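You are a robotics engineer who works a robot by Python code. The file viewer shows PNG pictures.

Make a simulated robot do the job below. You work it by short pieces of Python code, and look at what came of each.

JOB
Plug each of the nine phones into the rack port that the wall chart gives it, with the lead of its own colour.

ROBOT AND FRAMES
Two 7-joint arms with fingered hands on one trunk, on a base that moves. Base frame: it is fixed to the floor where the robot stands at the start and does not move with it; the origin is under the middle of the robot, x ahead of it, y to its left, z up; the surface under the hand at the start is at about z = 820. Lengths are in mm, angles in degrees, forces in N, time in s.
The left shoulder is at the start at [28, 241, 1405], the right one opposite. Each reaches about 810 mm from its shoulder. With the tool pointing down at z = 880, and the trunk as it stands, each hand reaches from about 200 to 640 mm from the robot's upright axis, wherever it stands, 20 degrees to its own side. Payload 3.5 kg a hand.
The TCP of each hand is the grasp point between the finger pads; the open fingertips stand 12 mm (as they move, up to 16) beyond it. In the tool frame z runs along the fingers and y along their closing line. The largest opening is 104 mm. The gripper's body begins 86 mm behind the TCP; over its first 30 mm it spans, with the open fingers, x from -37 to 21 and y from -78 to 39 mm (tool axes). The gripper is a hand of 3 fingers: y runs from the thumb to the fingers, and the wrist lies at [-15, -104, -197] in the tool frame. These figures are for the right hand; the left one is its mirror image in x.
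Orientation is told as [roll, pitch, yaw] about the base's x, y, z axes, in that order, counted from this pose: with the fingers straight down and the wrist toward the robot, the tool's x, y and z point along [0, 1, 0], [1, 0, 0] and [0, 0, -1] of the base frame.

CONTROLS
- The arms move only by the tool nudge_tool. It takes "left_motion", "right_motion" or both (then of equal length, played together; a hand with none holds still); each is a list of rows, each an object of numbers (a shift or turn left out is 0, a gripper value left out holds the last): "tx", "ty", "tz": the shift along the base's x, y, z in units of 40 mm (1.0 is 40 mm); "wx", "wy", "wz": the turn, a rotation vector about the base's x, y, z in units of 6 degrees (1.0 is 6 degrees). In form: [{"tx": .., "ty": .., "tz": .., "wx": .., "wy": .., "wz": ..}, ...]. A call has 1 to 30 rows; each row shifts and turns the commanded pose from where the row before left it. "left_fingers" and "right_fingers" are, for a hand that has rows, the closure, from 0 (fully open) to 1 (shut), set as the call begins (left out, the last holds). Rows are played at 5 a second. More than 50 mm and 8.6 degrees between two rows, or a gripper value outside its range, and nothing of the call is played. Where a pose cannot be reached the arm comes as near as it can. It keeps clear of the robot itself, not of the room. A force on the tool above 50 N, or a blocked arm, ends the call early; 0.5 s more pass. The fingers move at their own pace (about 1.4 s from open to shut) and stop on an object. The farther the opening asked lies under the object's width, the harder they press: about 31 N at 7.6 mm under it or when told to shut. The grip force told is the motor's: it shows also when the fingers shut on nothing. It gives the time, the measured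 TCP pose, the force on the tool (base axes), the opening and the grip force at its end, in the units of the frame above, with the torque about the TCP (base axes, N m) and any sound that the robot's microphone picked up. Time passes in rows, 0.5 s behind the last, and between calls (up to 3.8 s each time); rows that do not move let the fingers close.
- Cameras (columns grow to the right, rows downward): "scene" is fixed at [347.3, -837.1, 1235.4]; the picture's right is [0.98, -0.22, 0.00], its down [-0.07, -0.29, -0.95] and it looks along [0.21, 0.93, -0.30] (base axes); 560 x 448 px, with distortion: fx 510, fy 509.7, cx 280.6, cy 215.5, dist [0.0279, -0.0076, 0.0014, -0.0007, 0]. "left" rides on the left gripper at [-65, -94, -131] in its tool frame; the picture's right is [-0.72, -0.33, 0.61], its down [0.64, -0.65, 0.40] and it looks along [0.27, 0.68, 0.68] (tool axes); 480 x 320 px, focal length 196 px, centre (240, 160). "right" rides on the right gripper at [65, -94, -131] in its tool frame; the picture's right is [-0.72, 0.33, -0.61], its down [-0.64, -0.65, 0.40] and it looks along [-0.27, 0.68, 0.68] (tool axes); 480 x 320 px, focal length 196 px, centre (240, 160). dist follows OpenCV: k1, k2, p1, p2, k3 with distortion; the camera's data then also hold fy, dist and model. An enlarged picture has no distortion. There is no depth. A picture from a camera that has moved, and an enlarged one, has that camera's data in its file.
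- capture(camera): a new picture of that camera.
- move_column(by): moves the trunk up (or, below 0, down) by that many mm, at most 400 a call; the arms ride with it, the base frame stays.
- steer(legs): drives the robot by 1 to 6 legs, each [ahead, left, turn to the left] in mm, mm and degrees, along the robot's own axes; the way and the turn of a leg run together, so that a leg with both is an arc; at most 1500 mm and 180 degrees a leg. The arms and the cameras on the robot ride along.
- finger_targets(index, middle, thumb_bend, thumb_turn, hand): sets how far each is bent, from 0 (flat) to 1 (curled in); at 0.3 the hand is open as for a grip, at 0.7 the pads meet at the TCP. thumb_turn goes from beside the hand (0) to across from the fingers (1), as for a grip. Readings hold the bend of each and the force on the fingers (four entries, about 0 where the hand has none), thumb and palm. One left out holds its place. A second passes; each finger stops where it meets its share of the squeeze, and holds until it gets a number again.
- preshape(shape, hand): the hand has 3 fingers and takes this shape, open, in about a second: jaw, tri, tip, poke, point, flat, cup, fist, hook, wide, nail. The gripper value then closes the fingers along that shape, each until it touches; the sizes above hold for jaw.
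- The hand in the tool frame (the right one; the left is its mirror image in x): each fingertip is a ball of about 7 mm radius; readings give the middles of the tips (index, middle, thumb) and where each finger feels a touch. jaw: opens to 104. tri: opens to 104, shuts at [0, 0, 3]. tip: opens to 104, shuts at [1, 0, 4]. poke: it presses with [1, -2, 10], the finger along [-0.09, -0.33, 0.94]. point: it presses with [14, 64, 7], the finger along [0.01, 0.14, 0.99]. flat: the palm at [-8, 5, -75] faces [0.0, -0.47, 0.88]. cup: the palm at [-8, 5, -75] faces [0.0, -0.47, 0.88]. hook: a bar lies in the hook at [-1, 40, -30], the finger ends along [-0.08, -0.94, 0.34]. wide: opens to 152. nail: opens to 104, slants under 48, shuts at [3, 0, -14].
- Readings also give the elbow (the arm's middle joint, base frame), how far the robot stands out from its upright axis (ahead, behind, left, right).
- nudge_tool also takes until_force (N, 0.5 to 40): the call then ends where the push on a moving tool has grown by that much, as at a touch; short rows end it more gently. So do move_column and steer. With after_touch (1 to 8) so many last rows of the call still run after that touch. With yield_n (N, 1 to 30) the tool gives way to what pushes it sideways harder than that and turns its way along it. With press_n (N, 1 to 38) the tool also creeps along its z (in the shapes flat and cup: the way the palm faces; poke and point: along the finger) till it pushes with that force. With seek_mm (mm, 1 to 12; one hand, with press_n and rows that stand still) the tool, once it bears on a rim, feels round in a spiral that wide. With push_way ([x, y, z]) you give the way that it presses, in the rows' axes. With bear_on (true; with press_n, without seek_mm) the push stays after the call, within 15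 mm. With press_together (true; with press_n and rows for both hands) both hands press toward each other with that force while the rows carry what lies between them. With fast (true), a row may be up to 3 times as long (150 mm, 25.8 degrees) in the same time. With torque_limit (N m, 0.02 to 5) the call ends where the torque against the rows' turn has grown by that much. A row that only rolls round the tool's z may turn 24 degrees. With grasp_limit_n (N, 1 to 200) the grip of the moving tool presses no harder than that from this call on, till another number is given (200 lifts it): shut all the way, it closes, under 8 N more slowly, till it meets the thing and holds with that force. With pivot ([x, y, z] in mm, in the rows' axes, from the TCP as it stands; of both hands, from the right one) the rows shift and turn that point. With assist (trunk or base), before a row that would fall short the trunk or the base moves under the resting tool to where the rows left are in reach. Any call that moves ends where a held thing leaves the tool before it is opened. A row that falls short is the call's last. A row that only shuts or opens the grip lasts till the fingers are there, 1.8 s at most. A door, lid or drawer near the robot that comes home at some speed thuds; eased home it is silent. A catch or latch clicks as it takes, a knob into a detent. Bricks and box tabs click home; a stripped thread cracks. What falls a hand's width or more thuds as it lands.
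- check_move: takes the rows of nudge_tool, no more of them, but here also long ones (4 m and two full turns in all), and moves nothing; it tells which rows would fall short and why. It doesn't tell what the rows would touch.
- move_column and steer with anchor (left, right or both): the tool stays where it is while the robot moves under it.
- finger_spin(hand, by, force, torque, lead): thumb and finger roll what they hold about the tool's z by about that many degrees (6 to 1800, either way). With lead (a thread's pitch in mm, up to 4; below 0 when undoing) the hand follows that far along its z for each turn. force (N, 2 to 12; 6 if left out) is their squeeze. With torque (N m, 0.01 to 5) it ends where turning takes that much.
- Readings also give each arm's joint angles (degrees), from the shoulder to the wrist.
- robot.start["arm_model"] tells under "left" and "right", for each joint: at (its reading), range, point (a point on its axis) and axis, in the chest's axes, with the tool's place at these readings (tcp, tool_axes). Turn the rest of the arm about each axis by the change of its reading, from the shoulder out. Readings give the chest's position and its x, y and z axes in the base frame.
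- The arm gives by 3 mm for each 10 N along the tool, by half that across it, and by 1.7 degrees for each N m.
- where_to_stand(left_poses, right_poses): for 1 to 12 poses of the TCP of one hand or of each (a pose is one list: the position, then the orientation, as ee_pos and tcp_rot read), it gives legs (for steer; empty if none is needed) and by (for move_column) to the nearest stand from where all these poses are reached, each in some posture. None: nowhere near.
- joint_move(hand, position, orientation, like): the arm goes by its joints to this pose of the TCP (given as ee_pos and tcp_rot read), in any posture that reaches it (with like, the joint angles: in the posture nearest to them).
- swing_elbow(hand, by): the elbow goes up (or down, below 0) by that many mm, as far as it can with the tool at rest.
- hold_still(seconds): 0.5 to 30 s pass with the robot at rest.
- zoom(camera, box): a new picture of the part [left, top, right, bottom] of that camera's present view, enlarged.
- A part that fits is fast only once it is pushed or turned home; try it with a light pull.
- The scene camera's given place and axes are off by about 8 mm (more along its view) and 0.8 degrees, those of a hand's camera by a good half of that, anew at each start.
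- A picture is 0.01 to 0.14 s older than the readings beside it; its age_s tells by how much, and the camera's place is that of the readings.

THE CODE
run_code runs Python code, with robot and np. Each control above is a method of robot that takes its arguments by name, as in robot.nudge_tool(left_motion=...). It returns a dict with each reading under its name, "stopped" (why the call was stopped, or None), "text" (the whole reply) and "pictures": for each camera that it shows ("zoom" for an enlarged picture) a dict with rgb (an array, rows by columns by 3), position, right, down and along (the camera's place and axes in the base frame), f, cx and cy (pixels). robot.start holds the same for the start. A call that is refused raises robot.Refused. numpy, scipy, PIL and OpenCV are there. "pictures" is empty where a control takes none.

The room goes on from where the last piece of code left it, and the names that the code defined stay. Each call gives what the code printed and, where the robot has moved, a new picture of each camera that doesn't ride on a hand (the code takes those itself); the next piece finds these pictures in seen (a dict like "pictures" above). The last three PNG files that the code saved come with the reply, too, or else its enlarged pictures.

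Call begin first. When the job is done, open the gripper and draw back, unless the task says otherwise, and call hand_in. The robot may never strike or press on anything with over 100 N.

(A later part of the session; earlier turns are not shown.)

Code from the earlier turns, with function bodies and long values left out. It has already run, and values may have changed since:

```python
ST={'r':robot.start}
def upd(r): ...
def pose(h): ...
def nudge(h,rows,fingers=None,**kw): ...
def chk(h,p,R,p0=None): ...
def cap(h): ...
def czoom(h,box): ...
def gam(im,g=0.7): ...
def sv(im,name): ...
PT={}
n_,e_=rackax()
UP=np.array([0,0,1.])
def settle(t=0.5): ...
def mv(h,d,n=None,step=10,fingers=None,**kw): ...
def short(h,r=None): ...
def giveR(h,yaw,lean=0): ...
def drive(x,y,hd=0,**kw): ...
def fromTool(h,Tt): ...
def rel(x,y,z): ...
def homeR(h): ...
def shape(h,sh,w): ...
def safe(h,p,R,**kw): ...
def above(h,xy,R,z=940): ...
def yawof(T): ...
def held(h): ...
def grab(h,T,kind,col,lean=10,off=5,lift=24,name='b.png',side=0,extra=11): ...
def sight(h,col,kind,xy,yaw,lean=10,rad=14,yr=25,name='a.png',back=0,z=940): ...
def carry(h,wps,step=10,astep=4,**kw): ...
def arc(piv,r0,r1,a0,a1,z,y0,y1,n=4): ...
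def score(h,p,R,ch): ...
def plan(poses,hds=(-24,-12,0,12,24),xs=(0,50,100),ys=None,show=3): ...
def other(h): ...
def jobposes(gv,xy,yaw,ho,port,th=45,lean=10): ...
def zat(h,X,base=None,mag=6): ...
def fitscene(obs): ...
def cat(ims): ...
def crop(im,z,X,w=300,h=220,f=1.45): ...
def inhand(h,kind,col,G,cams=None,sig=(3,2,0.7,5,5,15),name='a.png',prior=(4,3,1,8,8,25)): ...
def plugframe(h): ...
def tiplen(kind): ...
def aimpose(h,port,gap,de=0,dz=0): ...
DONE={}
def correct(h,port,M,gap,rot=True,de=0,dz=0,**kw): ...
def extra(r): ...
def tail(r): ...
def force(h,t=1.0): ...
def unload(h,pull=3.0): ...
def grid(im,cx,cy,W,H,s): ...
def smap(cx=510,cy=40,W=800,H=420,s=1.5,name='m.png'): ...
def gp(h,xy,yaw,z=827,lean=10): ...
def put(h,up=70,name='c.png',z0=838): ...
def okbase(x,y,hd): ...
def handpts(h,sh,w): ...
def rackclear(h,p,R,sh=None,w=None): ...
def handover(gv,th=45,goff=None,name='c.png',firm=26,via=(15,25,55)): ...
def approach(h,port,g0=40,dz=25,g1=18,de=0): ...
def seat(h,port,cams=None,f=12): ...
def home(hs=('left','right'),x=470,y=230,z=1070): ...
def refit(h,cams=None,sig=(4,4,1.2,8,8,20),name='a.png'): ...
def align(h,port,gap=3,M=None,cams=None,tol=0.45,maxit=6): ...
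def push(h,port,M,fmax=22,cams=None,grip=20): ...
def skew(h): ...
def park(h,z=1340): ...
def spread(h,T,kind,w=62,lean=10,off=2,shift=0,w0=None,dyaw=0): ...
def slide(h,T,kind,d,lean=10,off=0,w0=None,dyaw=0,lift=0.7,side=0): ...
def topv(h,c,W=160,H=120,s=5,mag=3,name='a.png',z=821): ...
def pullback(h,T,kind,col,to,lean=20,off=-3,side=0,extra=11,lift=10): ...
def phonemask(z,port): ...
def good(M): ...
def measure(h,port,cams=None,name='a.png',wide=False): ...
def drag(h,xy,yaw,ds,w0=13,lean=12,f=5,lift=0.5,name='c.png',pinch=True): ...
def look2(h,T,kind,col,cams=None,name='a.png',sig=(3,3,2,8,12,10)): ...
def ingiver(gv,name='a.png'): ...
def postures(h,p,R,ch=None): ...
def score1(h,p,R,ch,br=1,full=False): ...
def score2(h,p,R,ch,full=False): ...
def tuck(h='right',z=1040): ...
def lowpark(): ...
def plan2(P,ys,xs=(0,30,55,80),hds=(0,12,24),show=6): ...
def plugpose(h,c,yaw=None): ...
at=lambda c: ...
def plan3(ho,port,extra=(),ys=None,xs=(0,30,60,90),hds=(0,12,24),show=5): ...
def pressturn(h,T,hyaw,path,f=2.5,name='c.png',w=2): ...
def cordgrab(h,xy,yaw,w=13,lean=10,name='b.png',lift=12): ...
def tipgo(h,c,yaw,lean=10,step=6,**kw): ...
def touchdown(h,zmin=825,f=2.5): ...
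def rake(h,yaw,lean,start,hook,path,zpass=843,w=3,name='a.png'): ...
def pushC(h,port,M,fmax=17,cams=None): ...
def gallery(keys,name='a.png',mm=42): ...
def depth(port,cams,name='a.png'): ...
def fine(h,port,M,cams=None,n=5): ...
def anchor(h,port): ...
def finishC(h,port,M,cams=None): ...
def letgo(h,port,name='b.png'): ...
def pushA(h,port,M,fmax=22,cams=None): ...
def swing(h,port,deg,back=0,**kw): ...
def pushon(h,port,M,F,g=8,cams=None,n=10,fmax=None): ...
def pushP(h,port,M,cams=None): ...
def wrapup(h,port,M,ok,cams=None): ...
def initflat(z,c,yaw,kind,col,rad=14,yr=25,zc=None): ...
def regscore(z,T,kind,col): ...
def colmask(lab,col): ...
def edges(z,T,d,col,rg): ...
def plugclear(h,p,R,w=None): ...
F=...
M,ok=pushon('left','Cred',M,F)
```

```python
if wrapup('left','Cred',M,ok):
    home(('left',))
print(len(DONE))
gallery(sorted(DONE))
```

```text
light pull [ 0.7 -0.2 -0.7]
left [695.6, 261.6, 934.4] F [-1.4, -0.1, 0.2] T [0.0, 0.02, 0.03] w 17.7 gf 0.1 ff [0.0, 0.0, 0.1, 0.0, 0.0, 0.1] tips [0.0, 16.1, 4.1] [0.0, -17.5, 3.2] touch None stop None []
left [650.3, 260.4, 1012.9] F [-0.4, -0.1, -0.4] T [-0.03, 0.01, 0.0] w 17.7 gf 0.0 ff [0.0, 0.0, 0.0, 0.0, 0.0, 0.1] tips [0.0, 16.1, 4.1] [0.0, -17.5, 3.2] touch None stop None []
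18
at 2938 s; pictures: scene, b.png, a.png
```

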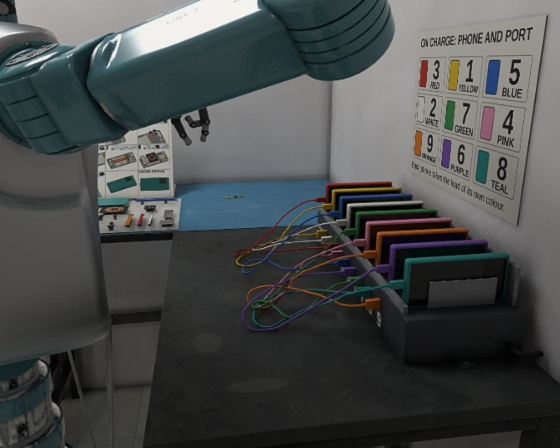

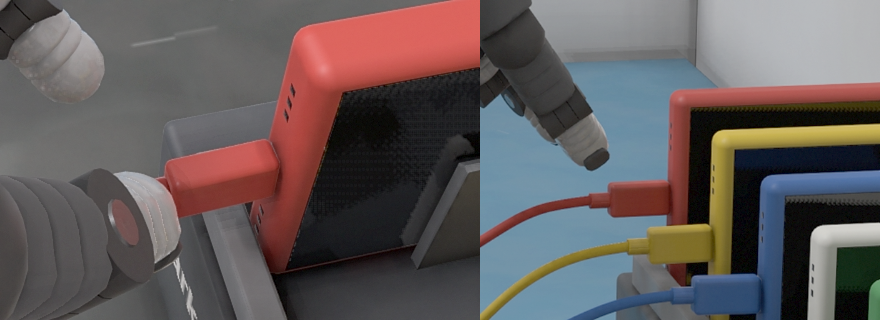

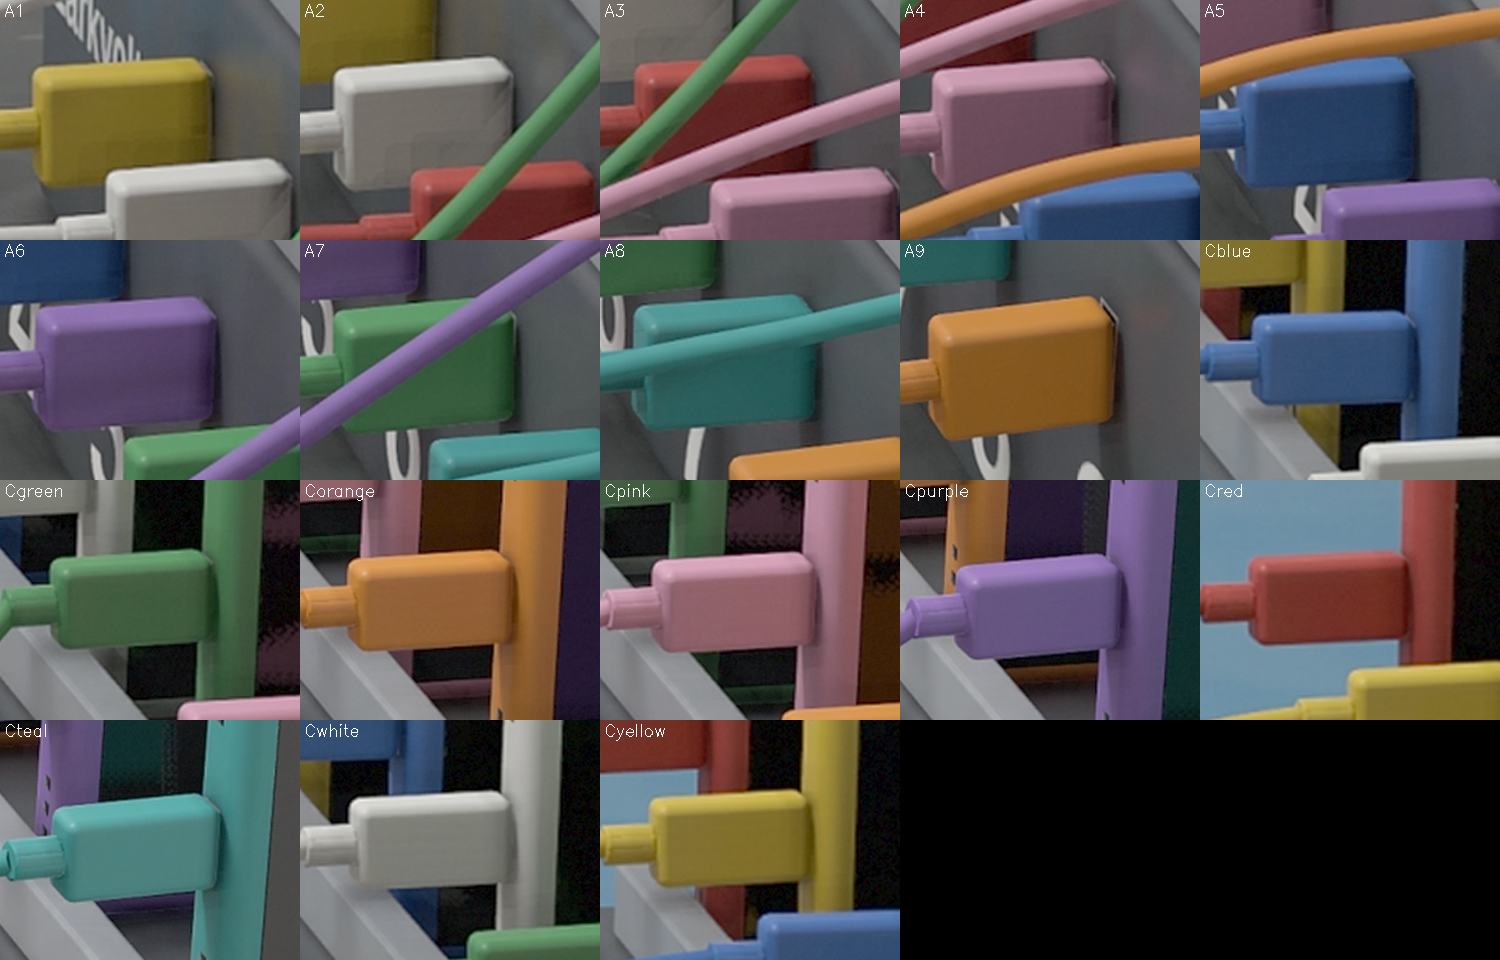

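```python
for k in sorted(DONE):
    try: depth(k,['scene'],name=None)
    except Exception as e: print(k,e)
z=czoom('scene',[405,20,555,220]); sv(gam(z['rgb'],0.8),'a.png')
z=czoom('scene',[290,170,470,330]); sv(gam(z['rgb'],0.6),'b.png')
```

```text
A1 body gap 0.11 right -0.0 up -0.1 yaw 0.3 pitch 0.5 68 60
A2 body gap -0.49 right 0.2 up -0.3 yaw -0.3 pitch 0.9 46 44
A3 body gap -0.36 right 0.4 up -0.5 yaw -1.3 pitch -1.2 47 32
A4 body gap -0.17 right -0.0 up -0.1 yaw 0.8 pitch 1.0 38 33
A5 body gap -0.39 right -0.2 up -0.1 yaw 1.0 pitch -0.2 66 48
A6 body gap -0.43 right -0.6 up -0.4 yaw 3.2 pitch -0.8 90 79
A7 body gap -0.19 right -0.5 up -0.1 yaw 2.8 pitch 0.8 80 73
A8 body gap -0.64 right -0.0 up 0.0 yaw 0.1 pitch 0.3 79 75
A9 body gap 0.18 right -0.2 up -0.2 yaw 2.2 pitch 1.9 103 100
Cblue body gap -0.93 right 0.1 up 0.1 yaw -0.7 pitch -0.8 54 40
Cgreen body gap -0.81 right 0.0 up 0.3 yaw -0.3 pitch 0.7 59 57
Corange body gap -0.32 right 0.0 up 0.2 yaw -0.3 pitch 0.3 66 54
Cpink body gap -0.93 right 0.1 up -0.1 yaw -0.3 pitch 0.6 42 35
Cpurple body gap -1.7 right 0.1 up -0.4 yaw 1.1 pitch 1.1 65 56
Cred body gap -1.29 right 0.1 up -0.2 yaw -0.2 pitch -0.1 43 24
Cteal body gap -1.32 right -0.1 up -0.5 yaw 2.5 pitch 1.1 73 59
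Cwhite body gap -0.73 right 0.1 up -0.1 yaw -0.4 pitch -0.2 56 53
Cyellow body gap -0.93 right -0.0 up 0.3 yaw 0.1 pitch 0.9 50 36
at 2938 s; pictures: a.png, b.png
```

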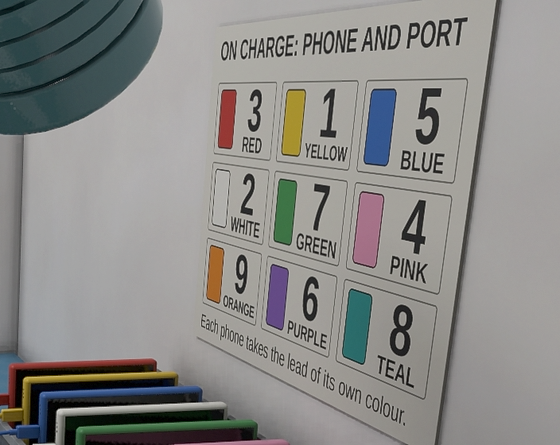

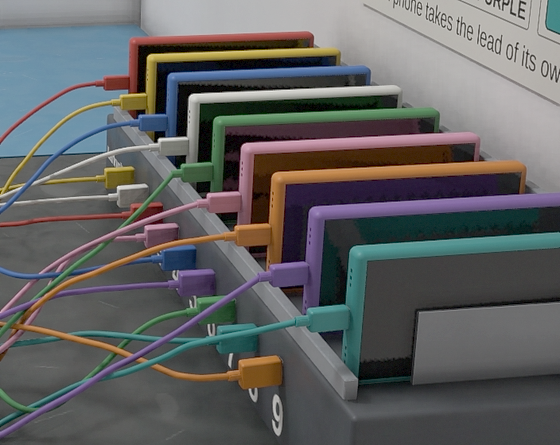

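```python
home(('right',))
R=giveR('right',-5,10); p=np.array([590,-95,1030.])
print(chk('right',p,R)[:150]); safe('right',p,R,tol=None,step=25,astep=6)
z=cap('right'); ims=[gam(z['rgb'])]
for k in ('A9','A7'):
    ims.append(gam(zat('right',PT[k]-n_*5,mag=6)['rgb']))
sv(cat(ims),'a.png')
zl=cap('left'); sv(cat([gam(zl['rgb']),gam(zat('left',PT['A3']-n_*5,mag=3)['rgb']),gam(zat('left',PT['A7']-n_*5,mag=3.5)['rgb'])]),'b.png'); print(ST['r']['right_elbow'])
```

```text
every row is in reach
right fingertips at the last pose, as now bent (base frame): [[590.0, -77.0, 1044.0], [593.0, -101.0, 1079.0], [585.0, -118.0, 1
[462.6, -457.4, 1204.5]
at 2942 s; pictures: scene, a.png, b.png
```

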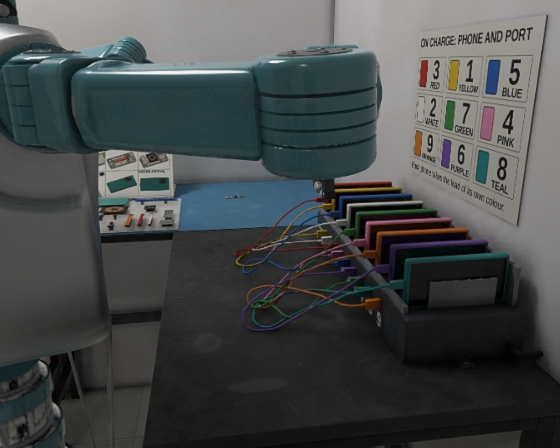

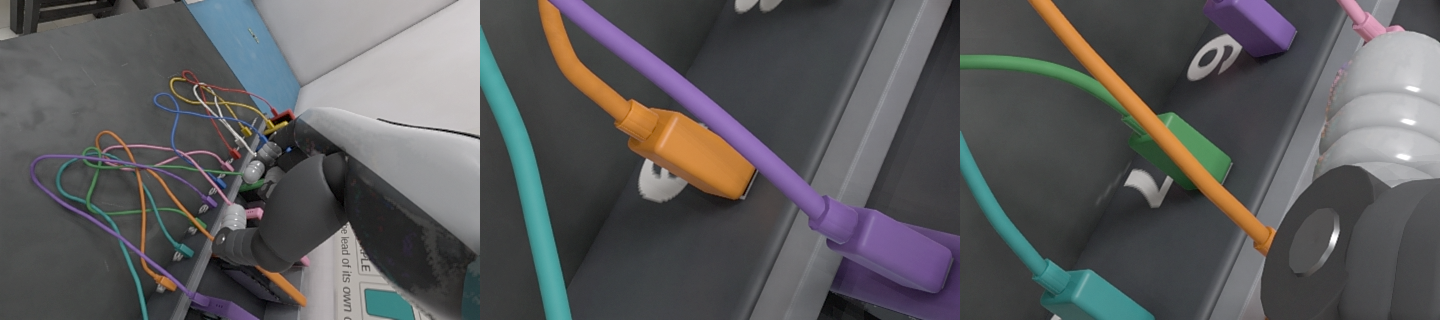

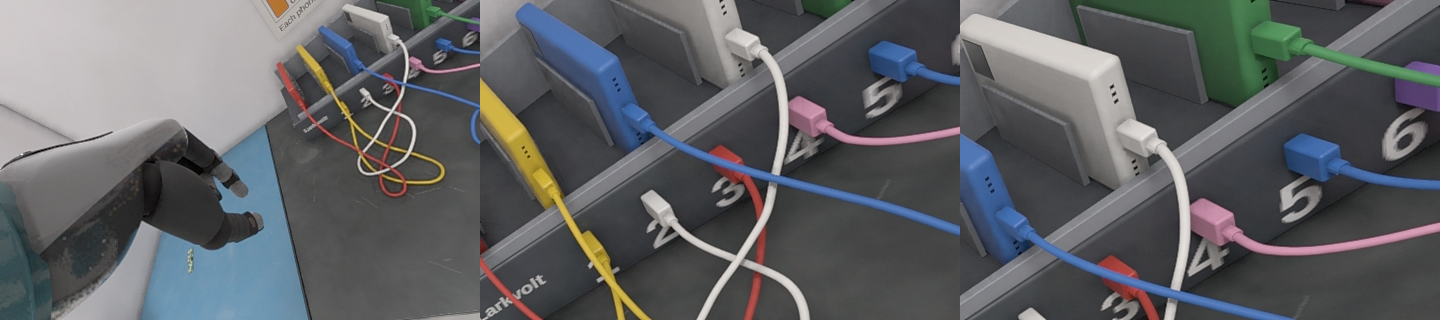

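```python
home(('right',))
drive(0,-30,12)
for h in ('left','right'):
    upd(robot.preshape(shape='jaw',hand=h)); nudge(h,[{}]*6,0.0)
settle(10)
for h in ('left','right'): print(h,pose(h)[0],ST['r'][h+'_grip_width'],ST['r'][h+'_elbow'])
print(tail(ST['r']))
for k in sorted(DONE): depth(k,['scene'],name=None)
gallery(sorted(DONE))
```

```text
base [ -0.863 -29.873  12.051] [-6.2, -30.4, 12.1] [528.0, 240.0, 578.0, 579.0]
left [ 414.3  292.8 1071.2] 96.7 [80.4, 511.0, 1208.2]
right [ 507.3 -158.5 1068.2] 98.6 [293.1, -493.6, 1207.1]

A1 body gap -0.18 right 0.0 up -0.1 yaw 0.1 pitch 0.5 68 63
A2 body gap -0.55 right 0.2 up -0.3 yaw -0.1 pitch 0.7 52 51
A3 body gap -0.37 right 0.3 up -0.5 yaw -1.1 pitch -1.1 47 33
A4 body gap -0.14 right -0.1 up -0.1 yaw 0.9 pitch 1.0 38 36
A5 body gap -0.41 right 0.0 up -0.2 yaw 0.2 pitch -0.2 60 44
A6 body gap -0.5 right -0.6 up -0.5 yaw 3.2 pitch -0.9 86 74
A7 body gap -0.23 right -0.5 up -0.2 yaw 3.0 pitch 0.7 78 73
A8 body gap -0.66 right -0.1 up 0.0 yaw 0.2 pitch 0.2 80 74
A9 body gap 0.16 right -0.1 up -0.2 yaw 2.0 pitch 2.0 103 101
Cblue body gap -0.93 right 0.1 up 0.1 yaw -0.7 pitch -0.9 54 40
Cgreen body gap -0.87 right -0.0 up 0.3 yaw -0.3 pitch 0.6 59 56
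Corange body gap -0.3 right 0.0 up 0.2 yaw -0.3 pitch 0.3 66 52
Cpink body gap -0.94 right 0.1 up -0.1 yaw -0.2 pitch 0.3 51 43
Cpurple body gap -1.68 right 0.1 up -0.5 yaw 1.3 pitch 1.1 66 57
Cred body gap -1.27 right 0.1 up -0.2 yaw -0.2 pitch -0.0 45 24
Cteal body gap -1.32 right -0.2 up -0.5 yaw 2.6 pitch 1.1 73 56
Cwhite body gap -0.74 right 0.1 up -0.1 yaw -0.3 pitch -0.2 56 54
Cyellow body gap -0.96 right -0.0 up 0.3 yaw 0.1 pitch 0.9 50 38
at 2965 s; pictures: scene, a.png
```

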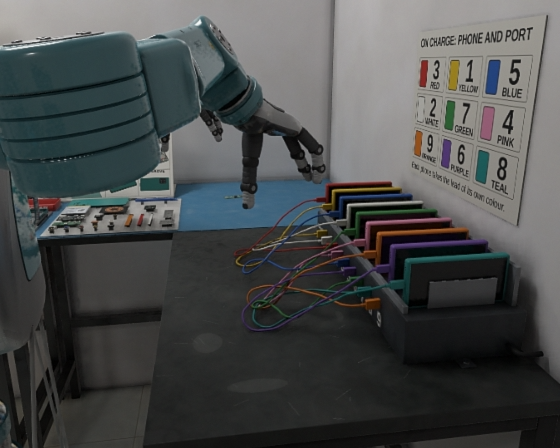

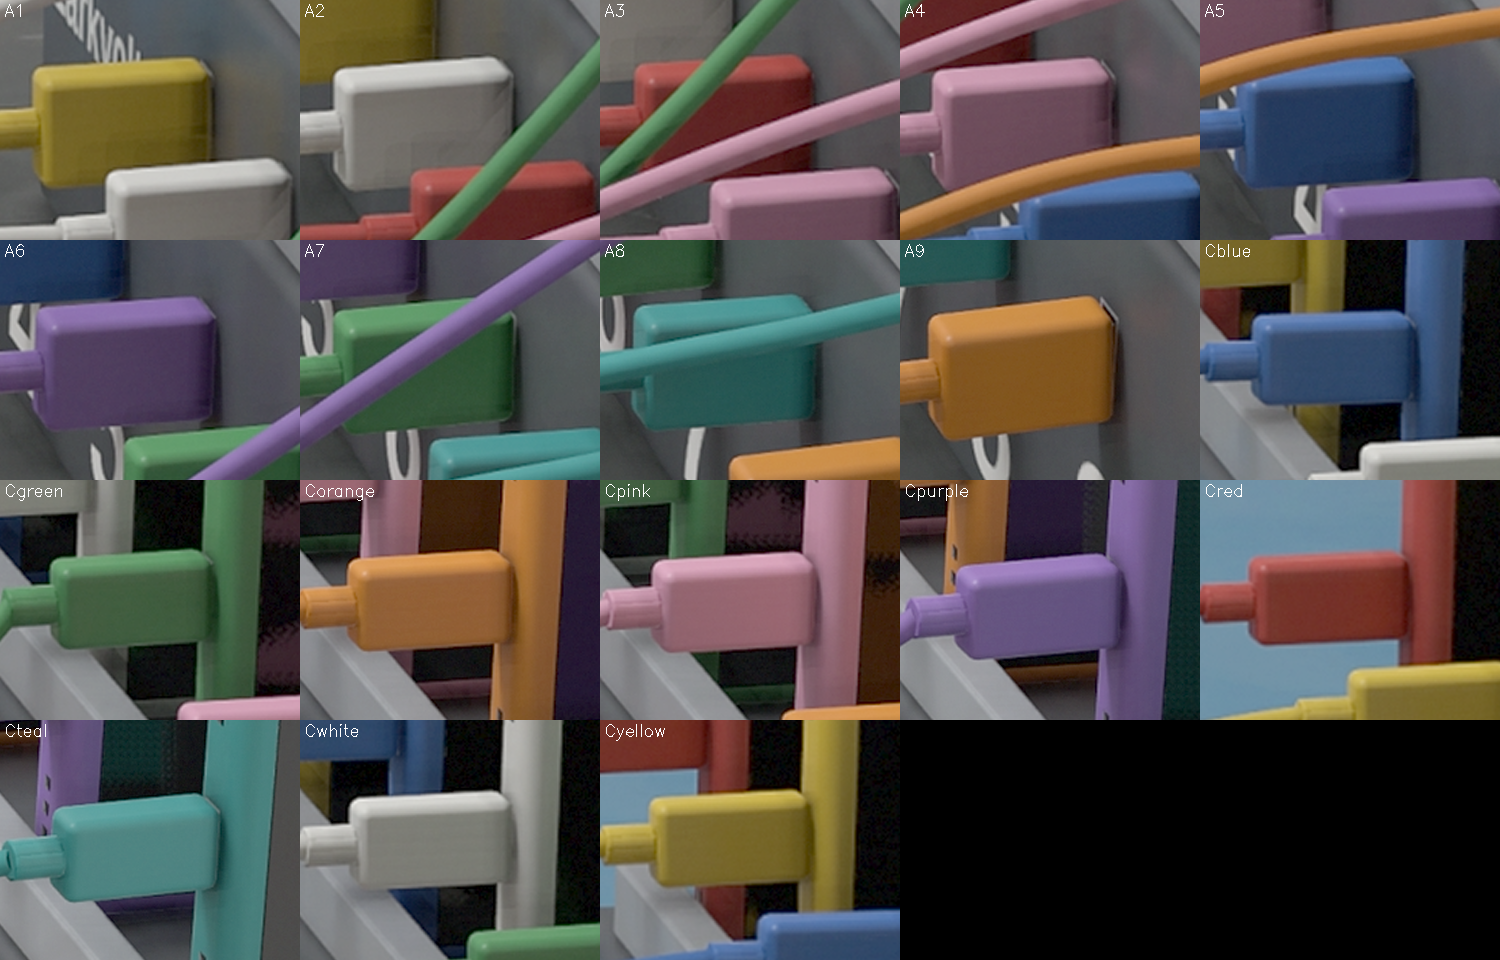

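Request:
hand_in()

```text
Handed in.
```

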